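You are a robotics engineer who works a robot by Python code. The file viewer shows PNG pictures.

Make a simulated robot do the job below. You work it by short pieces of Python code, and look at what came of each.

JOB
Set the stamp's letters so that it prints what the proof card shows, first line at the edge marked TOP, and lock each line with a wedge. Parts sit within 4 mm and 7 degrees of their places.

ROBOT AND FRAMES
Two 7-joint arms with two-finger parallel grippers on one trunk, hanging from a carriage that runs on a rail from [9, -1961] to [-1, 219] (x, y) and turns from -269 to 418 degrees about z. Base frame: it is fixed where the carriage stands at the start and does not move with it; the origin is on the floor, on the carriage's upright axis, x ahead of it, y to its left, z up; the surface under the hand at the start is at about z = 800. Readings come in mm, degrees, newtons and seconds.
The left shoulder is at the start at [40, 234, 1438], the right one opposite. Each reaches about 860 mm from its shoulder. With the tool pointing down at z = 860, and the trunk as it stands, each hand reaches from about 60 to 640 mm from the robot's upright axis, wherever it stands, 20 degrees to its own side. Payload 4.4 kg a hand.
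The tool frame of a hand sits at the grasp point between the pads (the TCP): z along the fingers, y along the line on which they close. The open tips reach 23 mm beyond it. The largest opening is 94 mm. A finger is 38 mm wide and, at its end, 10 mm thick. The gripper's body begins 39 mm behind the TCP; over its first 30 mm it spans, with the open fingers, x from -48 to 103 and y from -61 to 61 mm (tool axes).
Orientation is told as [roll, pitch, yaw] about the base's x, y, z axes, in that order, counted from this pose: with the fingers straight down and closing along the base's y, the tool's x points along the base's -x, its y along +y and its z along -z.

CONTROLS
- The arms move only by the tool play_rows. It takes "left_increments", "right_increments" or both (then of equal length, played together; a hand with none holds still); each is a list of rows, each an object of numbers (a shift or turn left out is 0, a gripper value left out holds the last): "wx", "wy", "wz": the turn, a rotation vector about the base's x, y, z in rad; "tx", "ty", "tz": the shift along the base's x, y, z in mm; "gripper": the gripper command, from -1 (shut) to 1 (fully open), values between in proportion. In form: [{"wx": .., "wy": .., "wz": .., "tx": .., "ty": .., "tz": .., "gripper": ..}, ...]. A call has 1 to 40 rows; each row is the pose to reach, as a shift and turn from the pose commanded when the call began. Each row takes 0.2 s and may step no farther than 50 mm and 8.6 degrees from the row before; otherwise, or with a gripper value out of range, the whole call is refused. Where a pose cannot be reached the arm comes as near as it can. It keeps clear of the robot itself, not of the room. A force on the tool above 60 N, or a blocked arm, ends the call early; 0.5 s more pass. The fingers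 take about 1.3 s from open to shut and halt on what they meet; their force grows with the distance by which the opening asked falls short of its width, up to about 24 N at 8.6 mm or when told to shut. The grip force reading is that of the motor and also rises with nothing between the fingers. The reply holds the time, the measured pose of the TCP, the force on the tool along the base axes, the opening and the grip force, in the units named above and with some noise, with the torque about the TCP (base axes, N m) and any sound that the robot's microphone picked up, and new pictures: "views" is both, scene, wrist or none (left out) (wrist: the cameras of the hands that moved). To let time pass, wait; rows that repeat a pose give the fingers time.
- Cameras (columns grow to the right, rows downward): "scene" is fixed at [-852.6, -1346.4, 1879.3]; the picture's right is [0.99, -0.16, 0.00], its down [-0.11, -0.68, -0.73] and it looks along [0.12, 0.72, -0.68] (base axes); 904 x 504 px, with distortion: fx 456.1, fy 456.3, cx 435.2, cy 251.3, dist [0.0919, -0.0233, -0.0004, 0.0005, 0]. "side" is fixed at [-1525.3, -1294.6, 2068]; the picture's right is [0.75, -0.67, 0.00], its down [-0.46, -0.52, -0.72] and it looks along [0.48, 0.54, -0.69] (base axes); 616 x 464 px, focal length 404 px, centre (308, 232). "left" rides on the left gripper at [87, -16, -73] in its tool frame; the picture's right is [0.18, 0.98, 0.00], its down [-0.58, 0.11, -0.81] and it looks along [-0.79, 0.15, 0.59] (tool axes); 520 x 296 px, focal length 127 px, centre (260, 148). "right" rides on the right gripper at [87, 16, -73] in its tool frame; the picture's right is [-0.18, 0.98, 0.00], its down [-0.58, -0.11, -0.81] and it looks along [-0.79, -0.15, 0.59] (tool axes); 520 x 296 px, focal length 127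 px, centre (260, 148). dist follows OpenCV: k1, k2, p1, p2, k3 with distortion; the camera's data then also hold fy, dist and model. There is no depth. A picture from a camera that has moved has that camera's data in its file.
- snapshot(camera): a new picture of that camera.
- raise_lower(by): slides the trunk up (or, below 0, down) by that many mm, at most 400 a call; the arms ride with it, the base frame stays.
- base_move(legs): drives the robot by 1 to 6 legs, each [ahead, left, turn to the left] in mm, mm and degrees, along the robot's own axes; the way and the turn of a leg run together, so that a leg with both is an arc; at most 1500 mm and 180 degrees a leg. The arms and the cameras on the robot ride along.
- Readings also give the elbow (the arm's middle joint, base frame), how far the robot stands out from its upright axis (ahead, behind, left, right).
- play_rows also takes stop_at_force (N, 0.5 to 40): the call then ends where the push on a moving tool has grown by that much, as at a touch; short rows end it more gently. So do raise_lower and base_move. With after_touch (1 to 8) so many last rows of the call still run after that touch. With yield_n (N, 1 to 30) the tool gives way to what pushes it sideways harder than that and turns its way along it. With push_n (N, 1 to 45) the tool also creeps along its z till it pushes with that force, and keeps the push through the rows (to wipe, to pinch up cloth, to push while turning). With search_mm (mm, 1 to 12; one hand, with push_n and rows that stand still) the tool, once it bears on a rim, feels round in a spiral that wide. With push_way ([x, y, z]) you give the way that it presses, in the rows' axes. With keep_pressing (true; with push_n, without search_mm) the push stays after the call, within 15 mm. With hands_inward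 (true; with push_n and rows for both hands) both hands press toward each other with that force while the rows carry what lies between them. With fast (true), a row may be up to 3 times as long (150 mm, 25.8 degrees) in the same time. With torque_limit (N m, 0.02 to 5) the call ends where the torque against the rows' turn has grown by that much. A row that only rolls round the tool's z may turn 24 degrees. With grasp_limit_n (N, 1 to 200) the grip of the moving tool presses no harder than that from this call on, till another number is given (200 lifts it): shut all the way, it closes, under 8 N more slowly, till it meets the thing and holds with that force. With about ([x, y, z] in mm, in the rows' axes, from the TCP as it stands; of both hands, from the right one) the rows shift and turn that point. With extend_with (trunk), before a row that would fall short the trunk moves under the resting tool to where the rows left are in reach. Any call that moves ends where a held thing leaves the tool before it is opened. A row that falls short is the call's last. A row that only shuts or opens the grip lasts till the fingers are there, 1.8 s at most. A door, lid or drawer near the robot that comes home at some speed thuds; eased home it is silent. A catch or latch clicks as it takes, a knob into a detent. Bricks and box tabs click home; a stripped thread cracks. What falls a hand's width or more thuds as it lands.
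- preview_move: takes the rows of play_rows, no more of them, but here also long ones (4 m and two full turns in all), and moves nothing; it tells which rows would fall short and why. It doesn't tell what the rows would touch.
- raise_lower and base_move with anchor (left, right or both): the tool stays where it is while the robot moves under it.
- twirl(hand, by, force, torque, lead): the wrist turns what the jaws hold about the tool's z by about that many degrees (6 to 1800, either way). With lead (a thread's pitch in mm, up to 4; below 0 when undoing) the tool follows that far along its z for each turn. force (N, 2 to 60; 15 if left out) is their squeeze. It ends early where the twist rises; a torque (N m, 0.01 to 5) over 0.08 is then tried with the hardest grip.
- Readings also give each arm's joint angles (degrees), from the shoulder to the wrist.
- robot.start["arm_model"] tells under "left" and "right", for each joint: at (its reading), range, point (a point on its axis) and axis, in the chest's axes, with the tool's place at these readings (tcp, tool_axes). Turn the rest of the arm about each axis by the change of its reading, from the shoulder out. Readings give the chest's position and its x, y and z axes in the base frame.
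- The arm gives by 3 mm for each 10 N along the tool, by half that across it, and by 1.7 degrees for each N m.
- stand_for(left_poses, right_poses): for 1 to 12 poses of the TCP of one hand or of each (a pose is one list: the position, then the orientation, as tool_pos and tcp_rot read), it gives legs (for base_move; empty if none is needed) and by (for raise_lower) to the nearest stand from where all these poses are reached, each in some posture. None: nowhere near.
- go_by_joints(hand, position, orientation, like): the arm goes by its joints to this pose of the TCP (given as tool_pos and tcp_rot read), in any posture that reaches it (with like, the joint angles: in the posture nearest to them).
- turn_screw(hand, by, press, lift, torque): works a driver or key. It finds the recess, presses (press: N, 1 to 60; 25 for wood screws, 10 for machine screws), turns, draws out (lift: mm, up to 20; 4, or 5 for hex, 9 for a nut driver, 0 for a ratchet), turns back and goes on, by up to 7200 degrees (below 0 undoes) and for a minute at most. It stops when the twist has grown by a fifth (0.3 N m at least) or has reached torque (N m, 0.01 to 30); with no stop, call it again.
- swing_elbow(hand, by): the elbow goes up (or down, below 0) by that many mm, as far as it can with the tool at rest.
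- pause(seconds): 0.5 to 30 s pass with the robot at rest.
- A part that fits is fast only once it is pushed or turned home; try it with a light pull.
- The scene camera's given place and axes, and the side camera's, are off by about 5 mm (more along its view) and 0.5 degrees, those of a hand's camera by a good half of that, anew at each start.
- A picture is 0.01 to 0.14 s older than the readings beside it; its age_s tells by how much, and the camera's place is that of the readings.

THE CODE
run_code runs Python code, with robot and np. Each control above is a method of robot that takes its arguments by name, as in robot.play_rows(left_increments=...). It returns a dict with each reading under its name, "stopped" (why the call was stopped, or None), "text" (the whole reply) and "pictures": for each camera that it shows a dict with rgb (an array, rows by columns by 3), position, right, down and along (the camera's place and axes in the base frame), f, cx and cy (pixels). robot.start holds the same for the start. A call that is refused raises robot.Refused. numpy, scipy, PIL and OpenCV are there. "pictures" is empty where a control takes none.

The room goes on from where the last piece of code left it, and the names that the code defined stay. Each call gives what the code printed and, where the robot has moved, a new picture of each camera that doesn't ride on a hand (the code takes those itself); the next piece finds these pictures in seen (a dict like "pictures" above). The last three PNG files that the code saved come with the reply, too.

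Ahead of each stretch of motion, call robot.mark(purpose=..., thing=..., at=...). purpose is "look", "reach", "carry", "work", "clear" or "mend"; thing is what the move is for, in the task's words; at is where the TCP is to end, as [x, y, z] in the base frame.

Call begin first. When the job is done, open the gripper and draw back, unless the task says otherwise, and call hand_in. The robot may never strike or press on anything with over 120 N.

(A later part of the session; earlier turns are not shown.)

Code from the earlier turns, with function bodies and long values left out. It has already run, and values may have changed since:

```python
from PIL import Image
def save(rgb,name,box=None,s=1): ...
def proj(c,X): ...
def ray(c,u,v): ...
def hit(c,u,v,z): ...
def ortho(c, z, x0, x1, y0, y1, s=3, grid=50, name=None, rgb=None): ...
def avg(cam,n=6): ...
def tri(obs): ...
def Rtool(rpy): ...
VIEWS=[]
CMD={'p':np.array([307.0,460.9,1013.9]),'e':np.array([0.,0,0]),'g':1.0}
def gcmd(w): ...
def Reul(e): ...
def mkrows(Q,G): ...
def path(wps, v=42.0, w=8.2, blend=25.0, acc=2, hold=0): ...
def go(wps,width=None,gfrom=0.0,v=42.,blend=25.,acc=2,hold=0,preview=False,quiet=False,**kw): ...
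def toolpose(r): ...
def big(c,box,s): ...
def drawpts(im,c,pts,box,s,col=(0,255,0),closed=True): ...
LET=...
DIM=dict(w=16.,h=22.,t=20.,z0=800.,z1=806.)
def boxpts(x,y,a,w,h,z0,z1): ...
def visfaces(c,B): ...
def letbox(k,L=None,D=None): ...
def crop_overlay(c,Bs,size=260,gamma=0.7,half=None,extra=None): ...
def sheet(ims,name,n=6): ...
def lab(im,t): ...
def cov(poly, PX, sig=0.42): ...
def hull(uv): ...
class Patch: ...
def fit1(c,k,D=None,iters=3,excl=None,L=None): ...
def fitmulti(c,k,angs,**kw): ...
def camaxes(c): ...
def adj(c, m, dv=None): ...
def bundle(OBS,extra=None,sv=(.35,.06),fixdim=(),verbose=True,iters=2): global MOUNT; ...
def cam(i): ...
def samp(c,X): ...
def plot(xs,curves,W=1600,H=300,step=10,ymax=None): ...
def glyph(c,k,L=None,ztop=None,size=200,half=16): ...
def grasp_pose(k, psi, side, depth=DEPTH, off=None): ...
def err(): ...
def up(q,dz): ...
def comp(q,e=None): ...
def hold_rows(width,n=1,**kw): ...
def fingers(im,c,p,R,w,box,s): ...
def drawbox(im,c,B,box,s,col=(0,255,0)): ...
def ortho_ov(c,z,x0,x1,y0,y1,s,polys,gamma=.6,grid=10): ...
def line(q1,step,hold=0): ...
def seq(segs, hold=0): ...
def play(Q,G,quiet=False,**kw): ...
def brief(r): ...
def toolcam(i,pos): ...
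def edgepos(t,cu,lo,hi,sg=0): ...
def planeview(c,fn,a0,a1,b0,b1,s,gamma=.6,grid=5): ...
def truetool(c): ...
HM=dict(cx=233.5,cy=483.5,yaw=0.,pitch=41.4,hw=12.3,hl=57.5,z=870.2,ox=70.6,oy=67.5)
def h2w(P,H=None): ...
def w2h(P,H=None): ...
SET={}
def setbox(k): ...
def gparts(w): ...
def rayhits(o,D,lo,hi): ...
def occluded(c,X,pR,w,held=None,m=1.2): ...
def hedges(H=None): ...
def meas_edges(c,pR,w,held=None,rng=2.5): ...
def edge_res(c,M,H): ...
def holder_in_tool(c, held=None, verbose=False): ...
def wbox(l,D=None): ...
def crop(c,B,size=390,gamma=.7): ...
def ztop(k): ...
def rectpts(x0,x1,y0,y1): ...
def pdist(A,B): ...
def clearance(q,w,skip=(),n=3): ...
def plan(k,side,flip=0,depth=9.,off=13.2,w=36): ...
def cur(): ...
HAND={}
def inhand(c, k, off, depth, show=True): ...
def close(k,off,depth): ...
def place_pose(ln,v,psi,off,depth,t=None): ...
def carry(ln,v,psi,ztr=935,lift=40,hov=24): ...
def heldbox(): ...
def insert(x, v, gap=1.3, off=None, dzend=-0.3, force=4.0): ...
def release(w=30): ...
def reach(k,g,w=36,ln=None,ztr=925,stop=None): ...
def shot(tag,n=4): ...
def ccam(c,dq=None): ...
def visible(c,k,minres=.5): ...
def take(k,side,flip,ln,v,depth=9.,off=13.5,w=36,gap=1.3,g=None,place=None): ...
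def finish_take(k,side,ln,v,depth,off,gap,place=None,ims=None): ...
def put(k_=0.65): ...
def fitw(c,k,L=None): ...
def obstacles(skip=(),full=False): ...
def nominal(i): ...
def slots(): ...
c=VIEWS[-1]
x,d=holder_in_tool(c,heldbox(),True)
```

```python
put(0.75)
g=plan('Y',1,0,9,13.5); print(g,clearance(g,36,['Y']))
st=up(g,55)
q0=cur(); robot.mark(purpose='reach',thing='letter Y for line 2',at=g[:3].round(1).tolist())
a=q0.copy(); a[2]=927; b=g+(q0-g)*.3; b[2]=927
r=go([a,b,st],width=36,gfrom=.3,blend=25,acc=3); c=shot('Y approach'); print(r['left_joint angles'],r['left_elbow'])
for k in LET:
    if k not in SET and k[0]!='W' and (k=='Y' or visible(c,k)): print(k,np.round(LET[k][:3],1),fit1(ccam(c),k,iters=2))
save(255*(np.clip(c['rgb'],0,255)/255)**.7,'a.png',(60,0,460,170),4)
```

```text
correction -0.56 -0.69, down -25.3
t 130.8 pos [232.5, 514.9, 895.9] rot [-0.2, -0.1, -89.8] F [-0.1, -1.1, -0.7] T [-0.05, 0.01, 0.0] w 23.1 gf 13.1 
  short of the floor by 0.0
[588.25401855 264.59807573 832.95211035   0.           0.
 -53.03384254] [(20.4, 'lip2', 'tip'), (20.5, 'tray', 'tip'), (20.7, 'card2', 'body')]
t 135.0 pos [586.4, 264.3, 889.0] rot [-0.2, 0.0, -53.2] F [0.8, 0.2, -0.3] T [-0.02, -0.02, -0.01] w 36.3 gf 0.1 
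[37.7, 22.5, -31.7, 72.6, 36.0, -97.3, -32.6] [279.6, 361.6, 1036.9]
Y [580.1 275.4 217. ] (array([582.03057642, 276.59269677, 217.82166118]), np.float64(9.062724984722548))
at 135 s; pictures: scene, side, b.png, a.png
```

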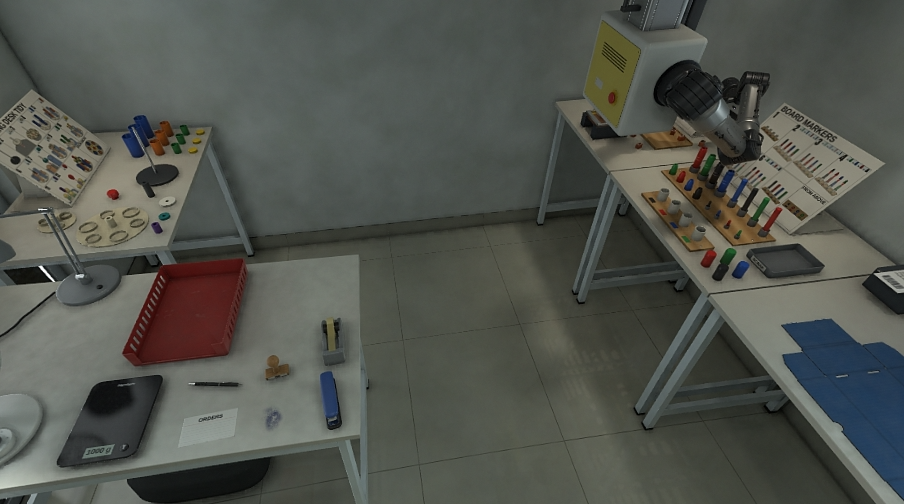

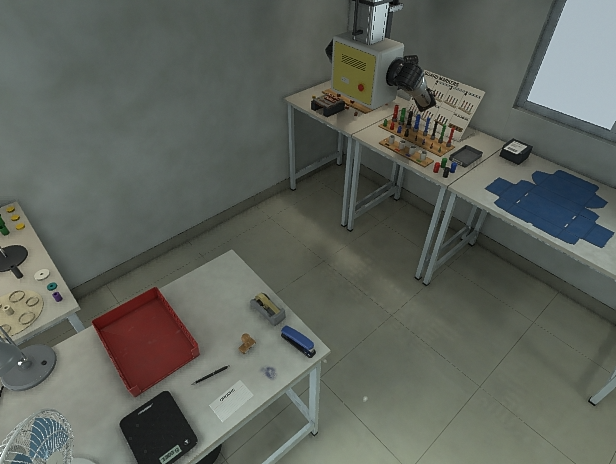

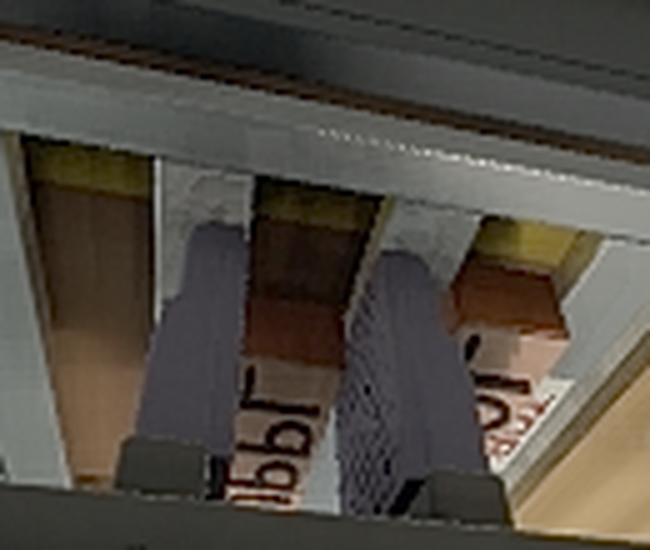

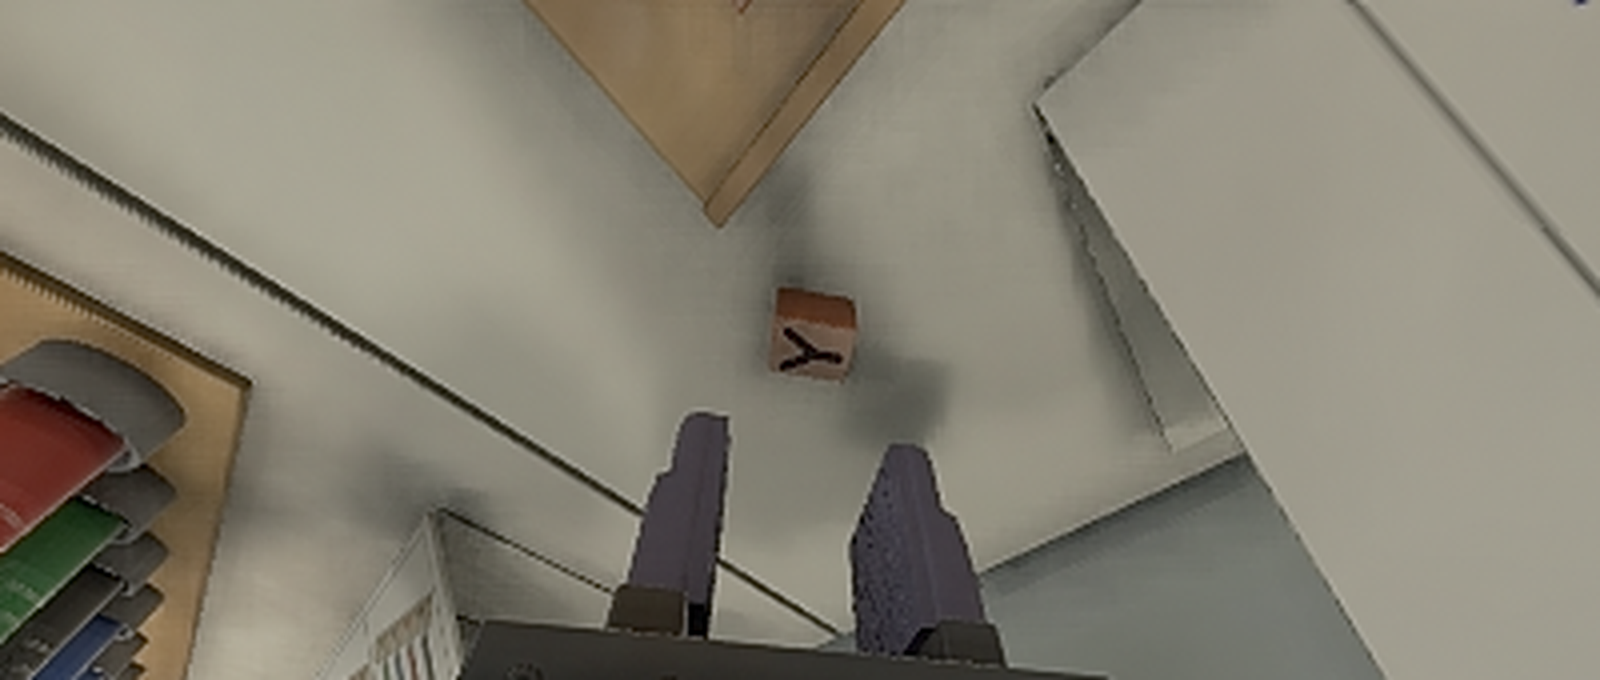

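```python
LET['Y'][:3]=[581.7,276.3,217.7]
g=plan('Y',1,0,9,13.5)
go([g],v=22,acc=2)
take('Y',1,0,1,nominal(5),g=g,gap=1.5)
```

```text
t 136.3 pos [589.4, 265.5, 833.1] rot [-0.3, -0.1, -52.3] F [-0.1, 0.2, 0.2] T [0.01, 0.01, 0.01] w 36.3 gf 0.0 
  in hand: bottom edge -0.52 (86) top edge 0.33 (25)
t 137.5 pos [589.3, 265.7, 832.7] rot [-0.3, -0.1, -52.3] F [0.05, -0.07, 0.17] T [-0.01, 0.01, -0.01] w 23.1 gf 13.8 
  in hand: bottom edge -1.07 (83) top edge -0.11 (29)
t 142.2 pos [233.8, 532.6, 920.1] rot [-0.3, -0.2, 90.1] F [0.8, -1.0, 0.3] T [0.01, -0.01, 0.02] w 23.1 gf 14.0 
  tool by holder [234.79 532.33  90.05] by camera pose [233.64 532.48 920.63  90.04] edges 17 3 rms 0.3
  cmd [233.29 532.7  920.  ] off 12.81
  in hand: bottom edge 0.82 (78) top edge -0.16 (33)
at 142 s; pictures: scene, side, a.png
```

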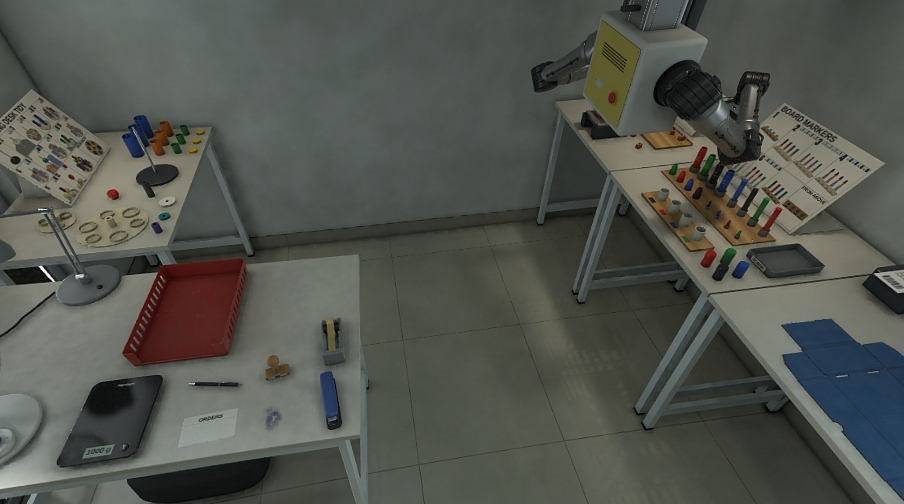

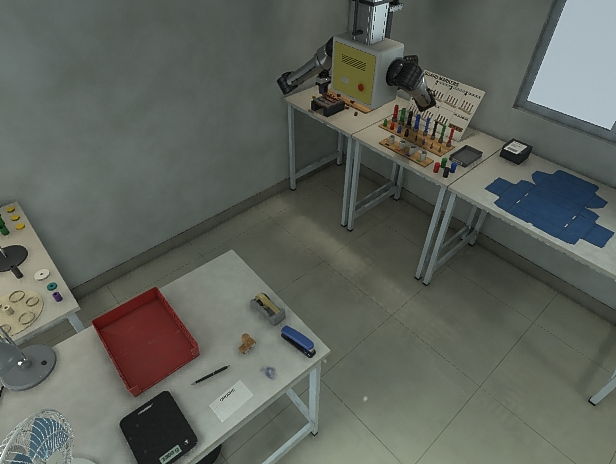

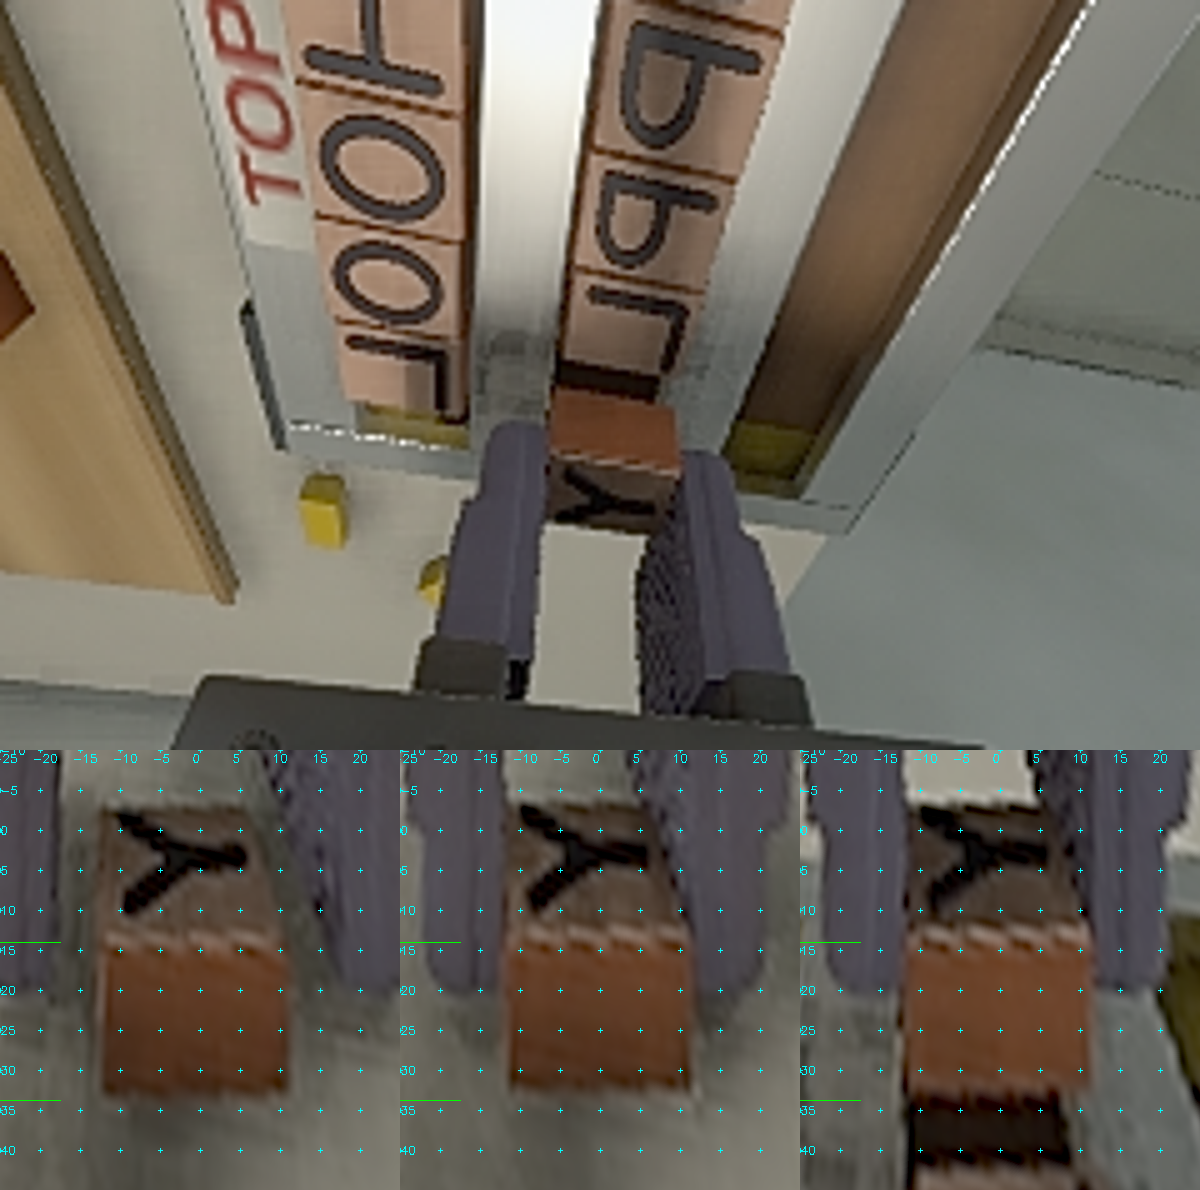

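```python
c=VIEWS[-1]; x,d=holder_in_tool(c,heldbox(),True)
zb=CMD['p'][2]-23+HAND['depth']-DIM['t']
Image.fromarray(np.hstack([ortho_ov(d,HM['z'],155,315,455,555,8,slots()),ortho_ov(d,881.3,155,315,455,555,8,[[(233.35+a*11.8,y) for a,y in ((1,430),(-1,430),(-1,510),(1,510))],[(275.05+a*11.8,y) for a,y in ((1,430),(-1,430),(-1,527),(1,527))]])])).save('c.png')
```

```text
tool by holder [234.79 532.33  90.05] by camera pose [233.64 532.48 920.63  90.04] edges 17 3 rms 0.3
at 142 s; pictures: c.png
```

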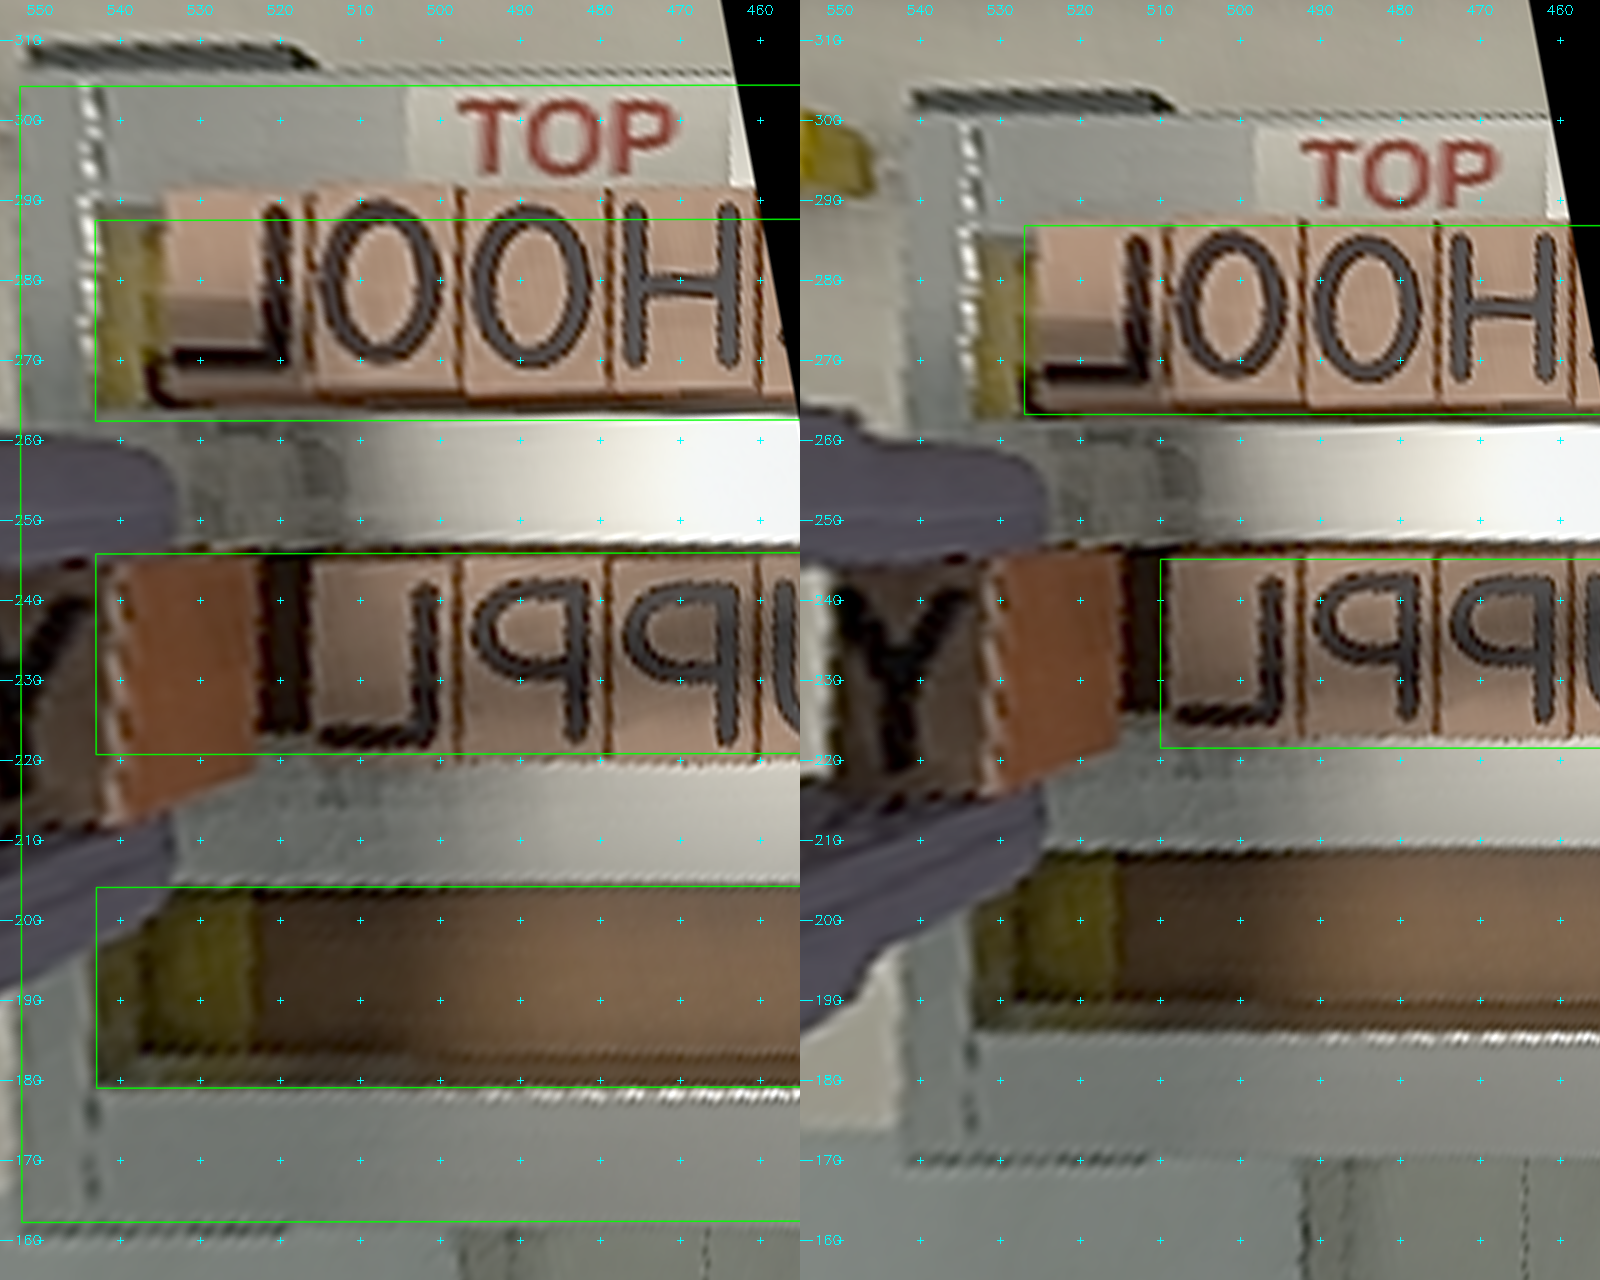

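```python
HAND['x'][:2]=[234.05,533.2]
put(1.0)
for k,kw in (('K',dict(depth=5.6,off=-13)),('S3',dict(off=-13.5)),('A',dict(off=-13.5)),('B',dict(off=-13.5))):
    g=plan(k,-1,0,**kw); print(k,g.round(1),clearance(g,33 if k=='K' else 36,[k]+(['K'] if k!='K' else [])))
```

```text
correction -0.76 -2.00, down -25.3
t 144.5 pos [233.3, 530.6, 894.9] rot [-0.3, -0.1, 90.1] F [0.3, 1.1, 1.2] T [-0.01, -0.01, 0.01] w 23.1 gf 13.0 
  short of the floor by 0.0
K [349.2 413.5 836.4   0.    0.   21.4] [(1.7, 'lip1', 'tip'), (4.4, 'tray', 'tip'), (4.8, 'cradle', 'blk')]
S3 [513.6 367.1 842.8   0.    0.  -42.6] [(3.9, 'R', 'tip'), (6.8, 'D', 'tip'), (7.8, 'lip2', 'tip')]
A [320.3 295.9 833.    0.    0.  -63.5] [(18.7, 'lip1', 'tip'), (18.7, 'tray', 'tip'), (22.4, 'rim', 'cam')]
B [463.6 457.8 842.8   0.    0.   63.8] [(-10.0, 'F', 'tip'), (10.8, 'tray', 'tip'), (16.2, 'E', 'tip')]
at 145 s; pictures: scene, side, b.png
```

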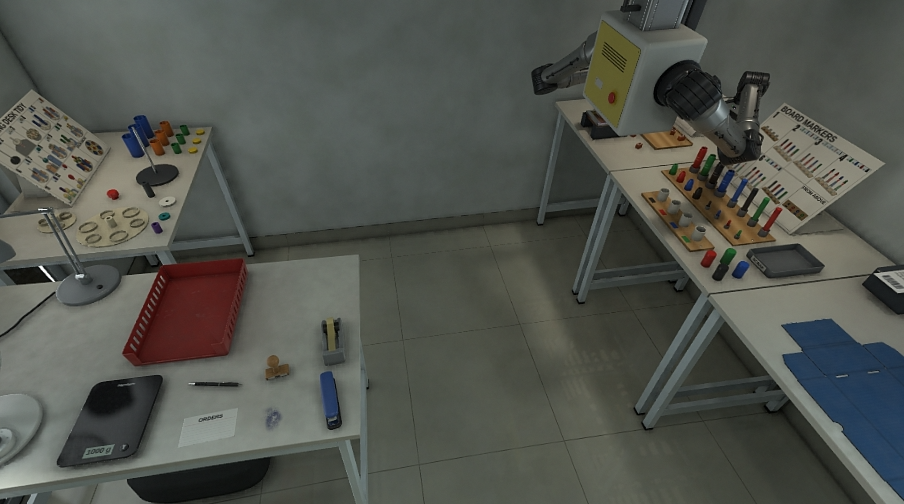

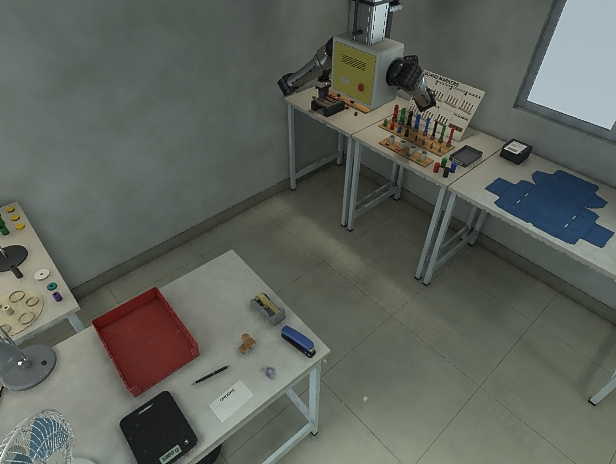

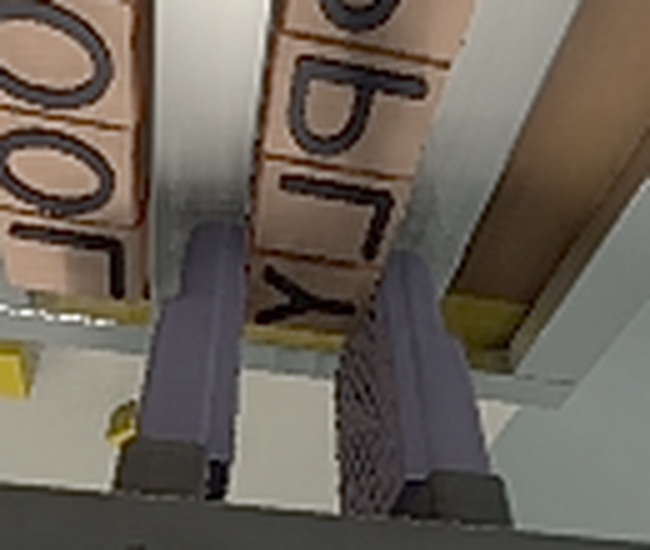

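```python
LET['R'][:3]=[510.5,412.5,0]
res={}
for i,v in enumerate(VIEWS):
    if 'cmd' not in v or not any(s in v['tag'] for s in ('hover','open','tray0','approach')): continue
    for k in ('R','S3','D','F','B','A','K','E','T'):
        if visible(v,k,.5): res.setdefault(k,[]).append((i,)+fit1(ccam(v),k,iters=2))
for k,o in res.items(): print(k,np.round(LET[k][:3],1),[(i,np.round(L-LET[k][:3],1).tolist()) for i,L,e in o])
i=[j for j,v in enumerate(VIEWS) if v['tag']=='O1 open'][0]
sheet([lab(crop_overlay(ccam(VIEWS[j]),[letbox(k) for k in ('R','S3','D')],size=500),VIEWS[j]['tag']) for j in (3,i,10)],'c.png',3)
for off in (-3,-5,-7,-9): g=plan('B',-1,0,off=off); print(off,clearance(g,33,['B','K','A','S3']))
```

```text
S3 [503.7 376.2  47.4] [(3, [0.3, 0.1, 0.0]), (16, [0.9, -1.2, -1.0])]
D [509.4 318.4   0.9] [(3, [0.4, 0.1, -0.0])]
F [508.8 462.    1.4] [(3, [0.3, -0.0, -0.3]), (5, [0.4, -0.6, -1.8]), (10, [0.6, 0.3, -0.2]), (14, [0.6, -0.3, -0.3]), (31, [-2.1, 0.4, -1.4])]
B [457.7 445.7 153.8] [(3, [0.0, -0.1, -0.2]), (5, [0.2, -0.5, -0.8]), (10, [0.4, 0.5, 0.7]), (31, [-1.7, 0.7, -0.4])]
E [409.4 432.   96.6] [(3, [0.3, -0.0, -0.0]), (5, [0.2, -0.6, -0.3]), (10, [0.6, 0.1, -0.4]), (31, [-1.1, 0.5, -0.1])]
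T [469.1 518.7 196.3] [(3, [0.0, -0.2, 0.8]), (5, [0.7, -0.2, 1.1]), (10, [0.9, 0.4, 1.3]), (14, [1.1, -0.3, 1.2]), (18, [0.6, -0.3, 1.2]), (23, [4.2, -1.1, 1.8]), (27, [0.6, 0.5, 1.0]), (31, [-1.6, 0.1, 1.0]), (35, [-0.8, -1.3, 1.3]), (39, [-0.2, -1.4, 0.4]), (43, [1.5, -0.0, 0.5]), (47, [1.8, 1.1, 1.8])]
K [337.1 408.7 111.4] [(5, [0.1, -0.8, -0.0]), (20, [2.3, -2.8, 0.8]), (37, [0.2, -2.4, -0.2])]
R [510.5 412.5   0. ] [(16, [-0.6, 0.5, 1.0])]
A [314.3 308.   26.5] [(16, [0.7, -0.7, 0.2]), (20, [2.3, -1.9, 0.4]), (21, [3.5, -2.4, -0.8]), (25, [0.6, -0.9, 2.9])]
-3 [(5.8, 'F', 'tip'), (10.1, 'E', 'tip'), (10.8, 'tray', 'tip')]
-5 [(4.9, 'F', 'tip'), (10.8, 'tray', 'tip'), (11.2, 'E', 'tip')]
-7 [(3.9, 'F', 'tip'), (10.8, 'tray', 'tip'), (12.3, 'E', 'tip')]
-9 [(3.0, 'F', 'tip'), (10.8, 'tray', 'tip'), (13.6, 'E', 'tip')]
at 145 s; pictures: c.png
```

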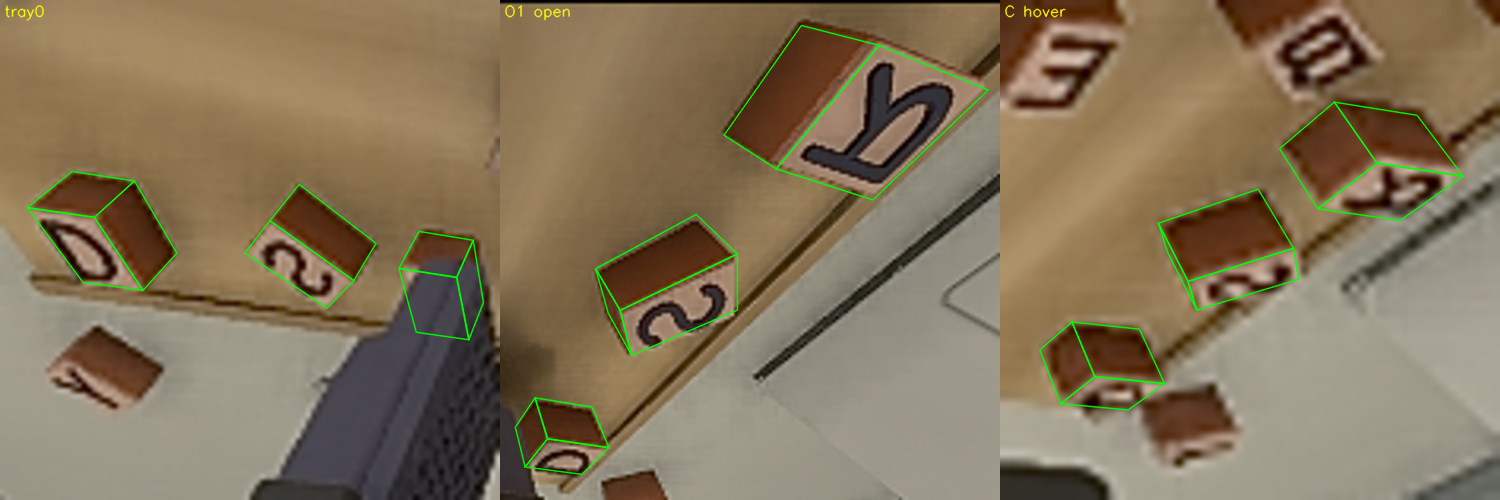

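```python
LET['R'][:3]=[510,413,0.5]; LET['K'][:3]=[337.3,408,111.4]; LET['T'][2]=197.3; LET['A'][:3]=[314.8,307.5,26.6]; LET['S3'][:3]=[504.1,375.9,47]
SH=13.
take('K',-1,0,2,nominal(3)+SH,depth=5.4,off=-12.5,w=32,gap=0.)
```

```text
K [348.9 412.6 836.6   0.    0.   21.4] [(1.9, 'lip1', 'tip'), (4.6, 'tray', 'tip'), (4.9, 'cradle', 'blk')]
t 148.6 pos [348.4, 412.7, 837.6] rot [-0.2, -0.2, 21.6] F [0.5, -0.2, 0.3] T [-0.02, 0.03, -0.02] w 32.2 gf 0.0 
  in hand: bottom edge 0.28 (85) top edge 1.25 (19)
t 150.1 pos [348.4, 412.7, 837.6] rot [-0.2, -0.2, 21.6] F [-0.14, -0.05, 0.09] T [0.01, -0.01, 0.02] w 23.4 gf 13.9 
  in hand: bottom edge 0.07 (85) top edge 0.92 (19)
t 154.1 pos [190.9, 484.4, 923.6] rot [0.2, 0.0, -89.9] F [1.1, -0.4, 0.5] T [0.01, -0.02, -0.01] w 23.4 gf 14.0 
  tool by holder [191.87 484.55 -89.84] by camera pose [191.01 484.6  923.44 -89.95] edges 14 6 rms 0.25
  cmd [191.68 485.16 923.94] off 12.66
  in hand: bottom edge 1.84 (55) top edge 1.00 (30)
at 154 s; pictures: scene, side, a.png
```

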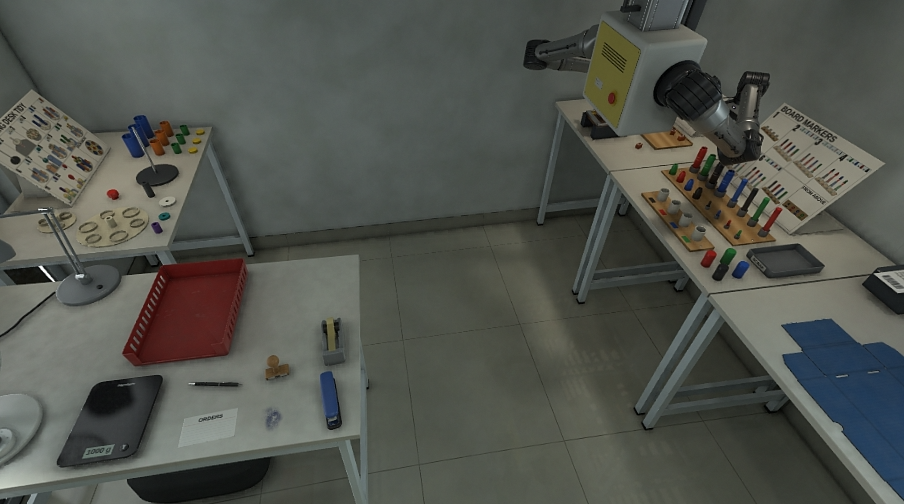

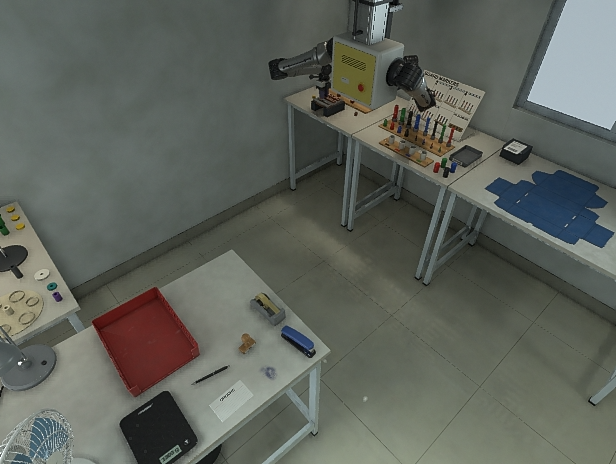

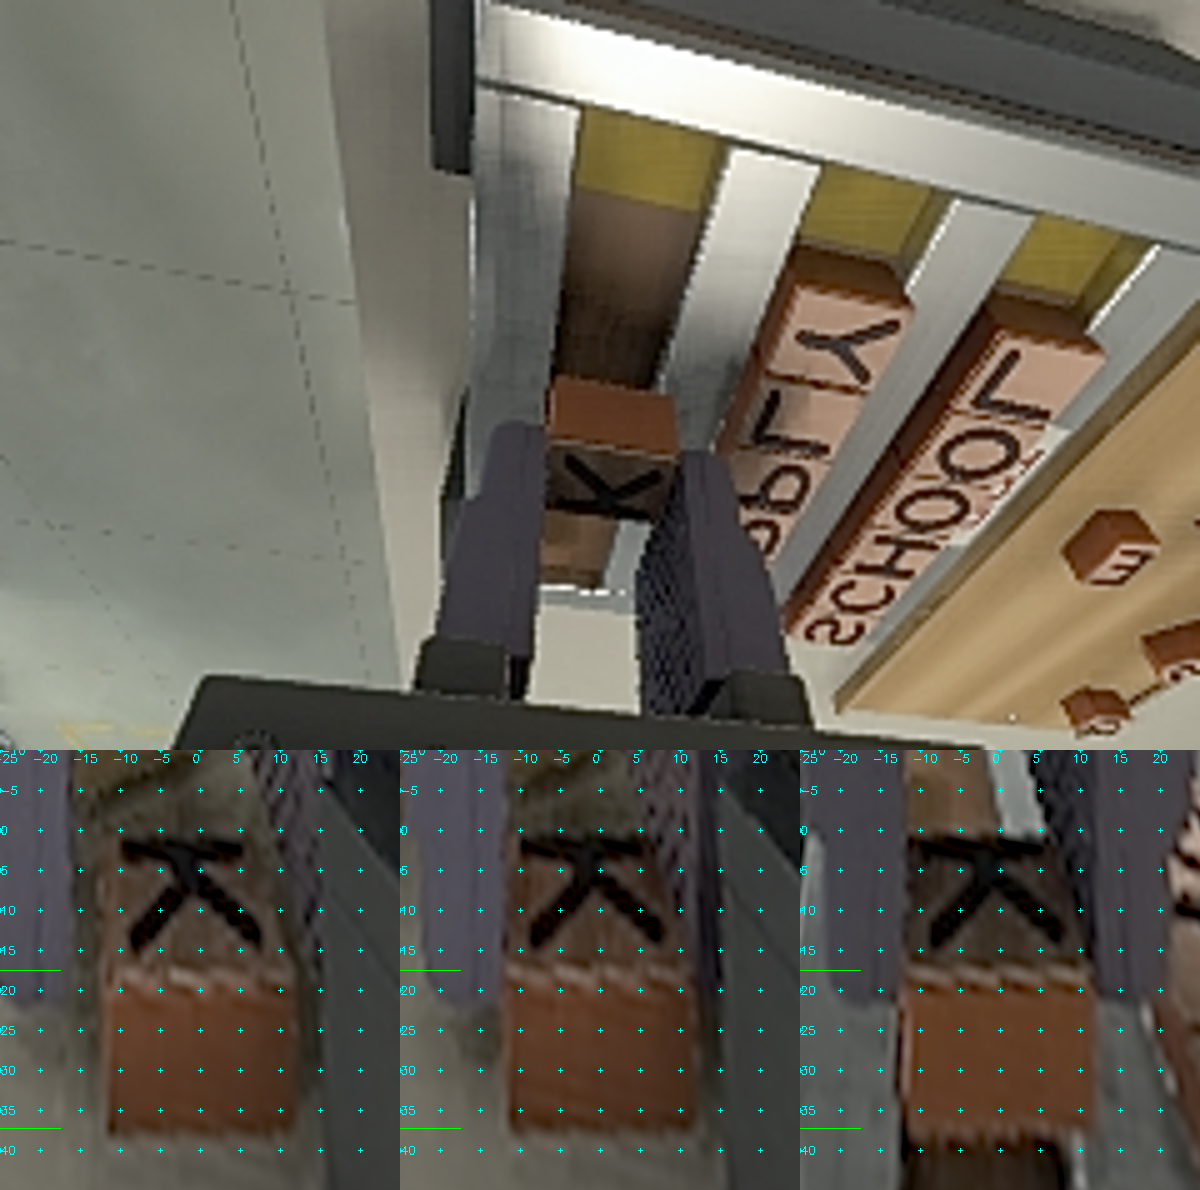

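```python
def reach(k,g,w=36,ln=None,ztr=925,stop=None):
    q0=cur(); robot.mark(purpose='reach',thing=('letter %s'%k[0] if k[0]!='W' else 'wedge')+' for line %d'%(ln+1),at=g[:3].round(1).tolist())
    a=q0.copy(); a[2]=max(ztr,q0[2]+28); ztr=a[2]; d=np.linalg.norm((g-q0)[:2]); near=pdist(g[:2]+rectpts(-1,1,-1,1),rectpts(156,313,402,562))
    if near<130: b=g.copy(); b[2]=ztr; wps=[a,b,up(g,22)]
    else:
        b=g+(q0-g)*min(.45,(near-100)/d); b[2]=ztr; wps=[a,b,up(g,55)]
    Q=path(wps+[g],blend=22,acc=4); G=np.full(len(Q),gcmd(w)); G[Q[:,2].argmax()>np.arange(len(Q))]=CMD['g']
    return play(Q,G)
put(0.75)
take('S3',-1,0,2,nominal(2)+SH,off=-13.3,w=32,gap=-1.5)
```

```text
correction -0.14 0.45, down -25.3
t 156.5 pos [191.2, 485.9, 899.3] rot [0.1, 0.0, -89.8] F [-0.1, -0.2, 0.9] T [0.01, 0.03, -0.03] w 23.4 gf 14.2 
  short of the floor by 0.0
S3 [513.8 366.8 842.8   0.    0.  -43. ] [(5.8, 'R', 'tip'), (7.8, 'lip2', 'tip'), (8.0, 'D', 'tip')]
t 160.6 pos [513.5, 366.8, 843.1] rot [-0.1, -0.2, -43.1] F [0.3, 0.3, -0.3] T [0.01, 0.0, 0.04] w 32.0 gf 0.1 
  in hand: bottom edge 0.87 (38) top edge 0.16 (24)
t 161.5 pos [513.6, 366.8, 842.9] rot [-0.1, -0.2, -43.1] F [0.17, 0.15, 0.06] T [0.0, -0.01, 0.0] w 23.2 gf 14.0 
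  in hand: bottom edge 0.63 (41) top edge 0.05 (26)
t 164.4 pos [190.5, 465.6, 921.8] rot [-0.3, 0.0, -90.0] F [-0.2, 0.2, -0.6] T [0.01, 0.01, -0.03] w 23.2 gf 13.9 
  tool by holder [191.01 465.66 -89.81] by camera pose [189.14 466.03 922.21 -89.95] edges 7 7 rms 0.37
  cmd [191.71 465.69 920.51] off 13.88
  in hand: bottom edge 0.82 (56) top edge 0.19 (29)
at 164 s; pictures: scene, side, b.png, a.png
```

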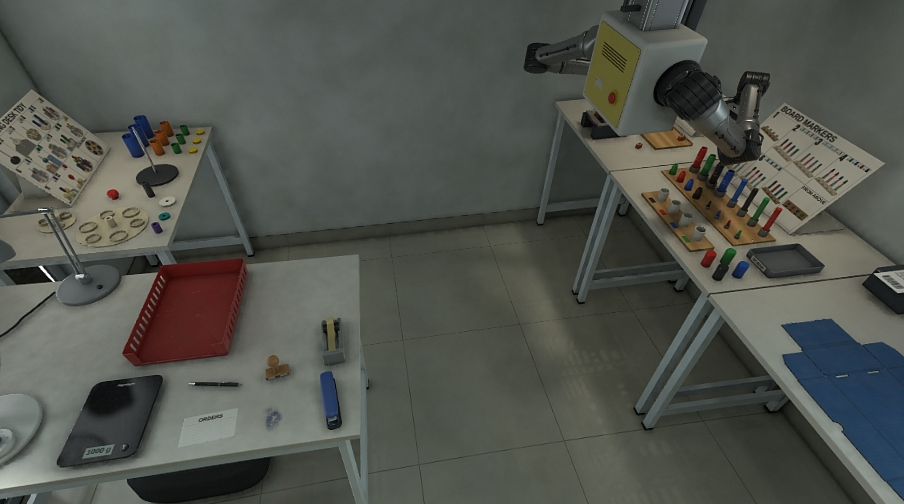

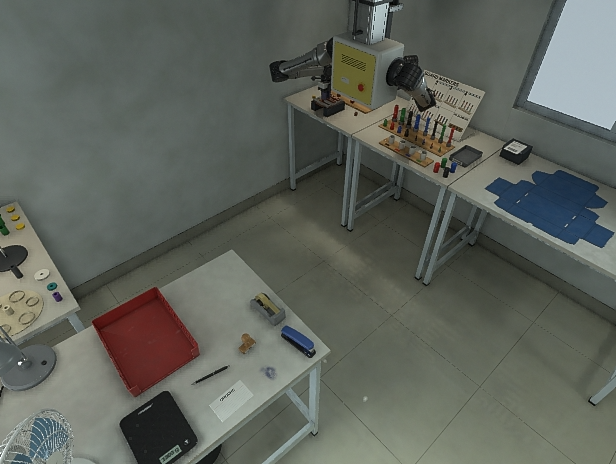

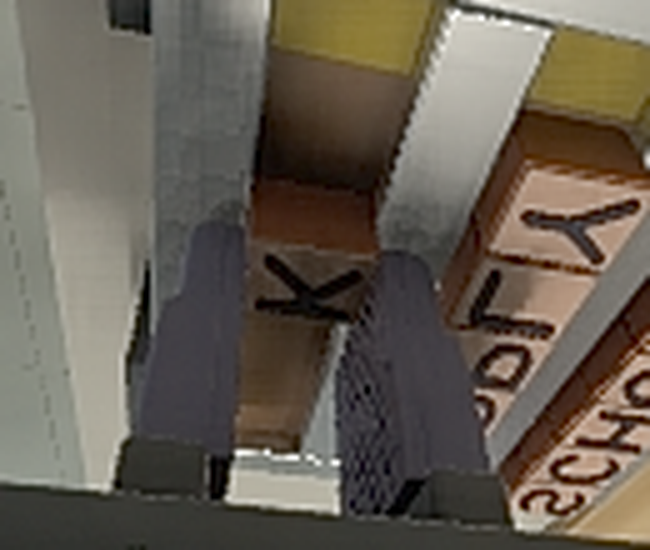

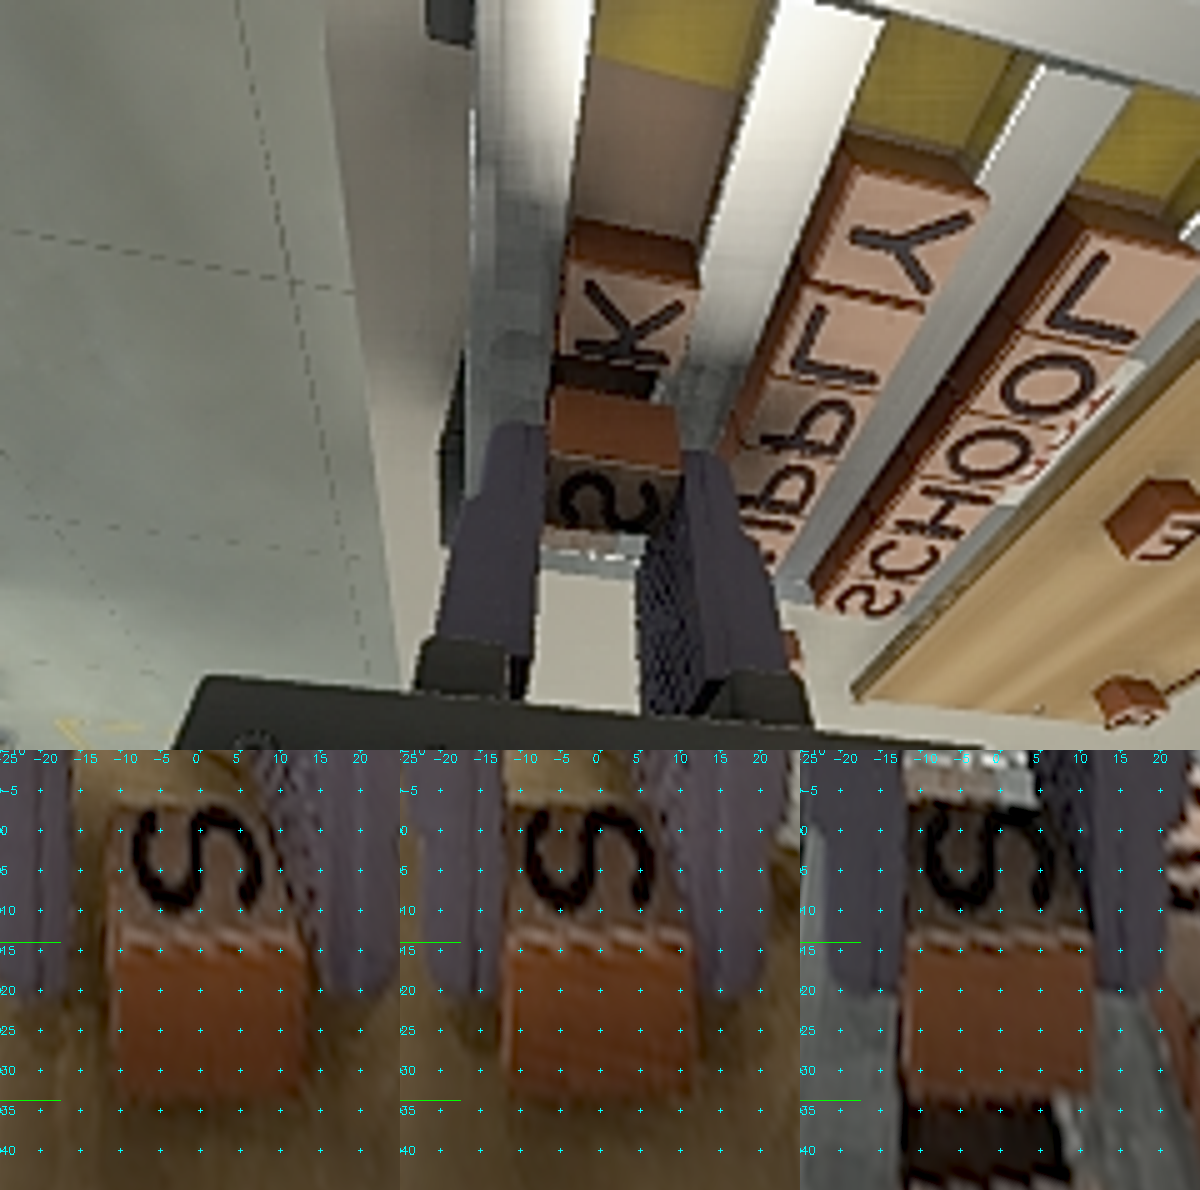

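```python
HAND['off']=13.1; HAND['depth']=9.2
put(0.85)
take('A',-1,0,2,nominal(1)+SH,off=-13.5,w=34,gap=-1.5)
```

```text
correction 0.60 2.30, down -25.7
t 166.7 pos [190.2, 468.5, 894.1] rot [-0.3, 0.1, -89.8] F [-0.6, -0.2, -0.2] T [0.0, 0.01, -0.02] w 23.2 gf 13.2 
  short of the floor by 0.0
A [320.8 295.4 833.    0.    0.  -63.4] [(19.1, 'lip1', 'tip'), (19.1, 'tray', 'tip'), (22.8, 'rim', 'cam')]
t 170.4 pos [321.4, 296.0, 833.0] rot [-0.2, -0.1, -63.6] F [0.2, -0.2, -0.4] T [-0.03, 0.01, -0.02] w 34.2 gf 0.0 
  in hand: bottom edge -0.98 (80) top edge -0.29 (21)
t 171.7 pos [321.4, 295.9, 832.9] rot [-0.2, -0.1, -63.6] F [-0.07, -0.02, 0.22] T [-0.02, 0.03, -0.06] w 22.8 gf 14.5 
  in hand: bottom edge -0.98 (80) top edge -0.33 (24)
t 174.2 pos [190.6, 449.0, 921.2] rot [0.0, 0.1, -89.9] F [0.3, -0.4, 0.0] T [-0.01, -0.01, -0.01] w 22.8 gf 13.9 
  tool by holder [191.85 449.6  -89.97] by camera pose [189.92 449.35 920.04 -89.93] edges 6 2 rms 0.41
  cmd [191.74 449.94 920.02] off 12.88
  in hand: bottom edge 0.50 (58) top edge -0.22 (28)
at 174 s; pictures: scene, side, b.png, a.png
```

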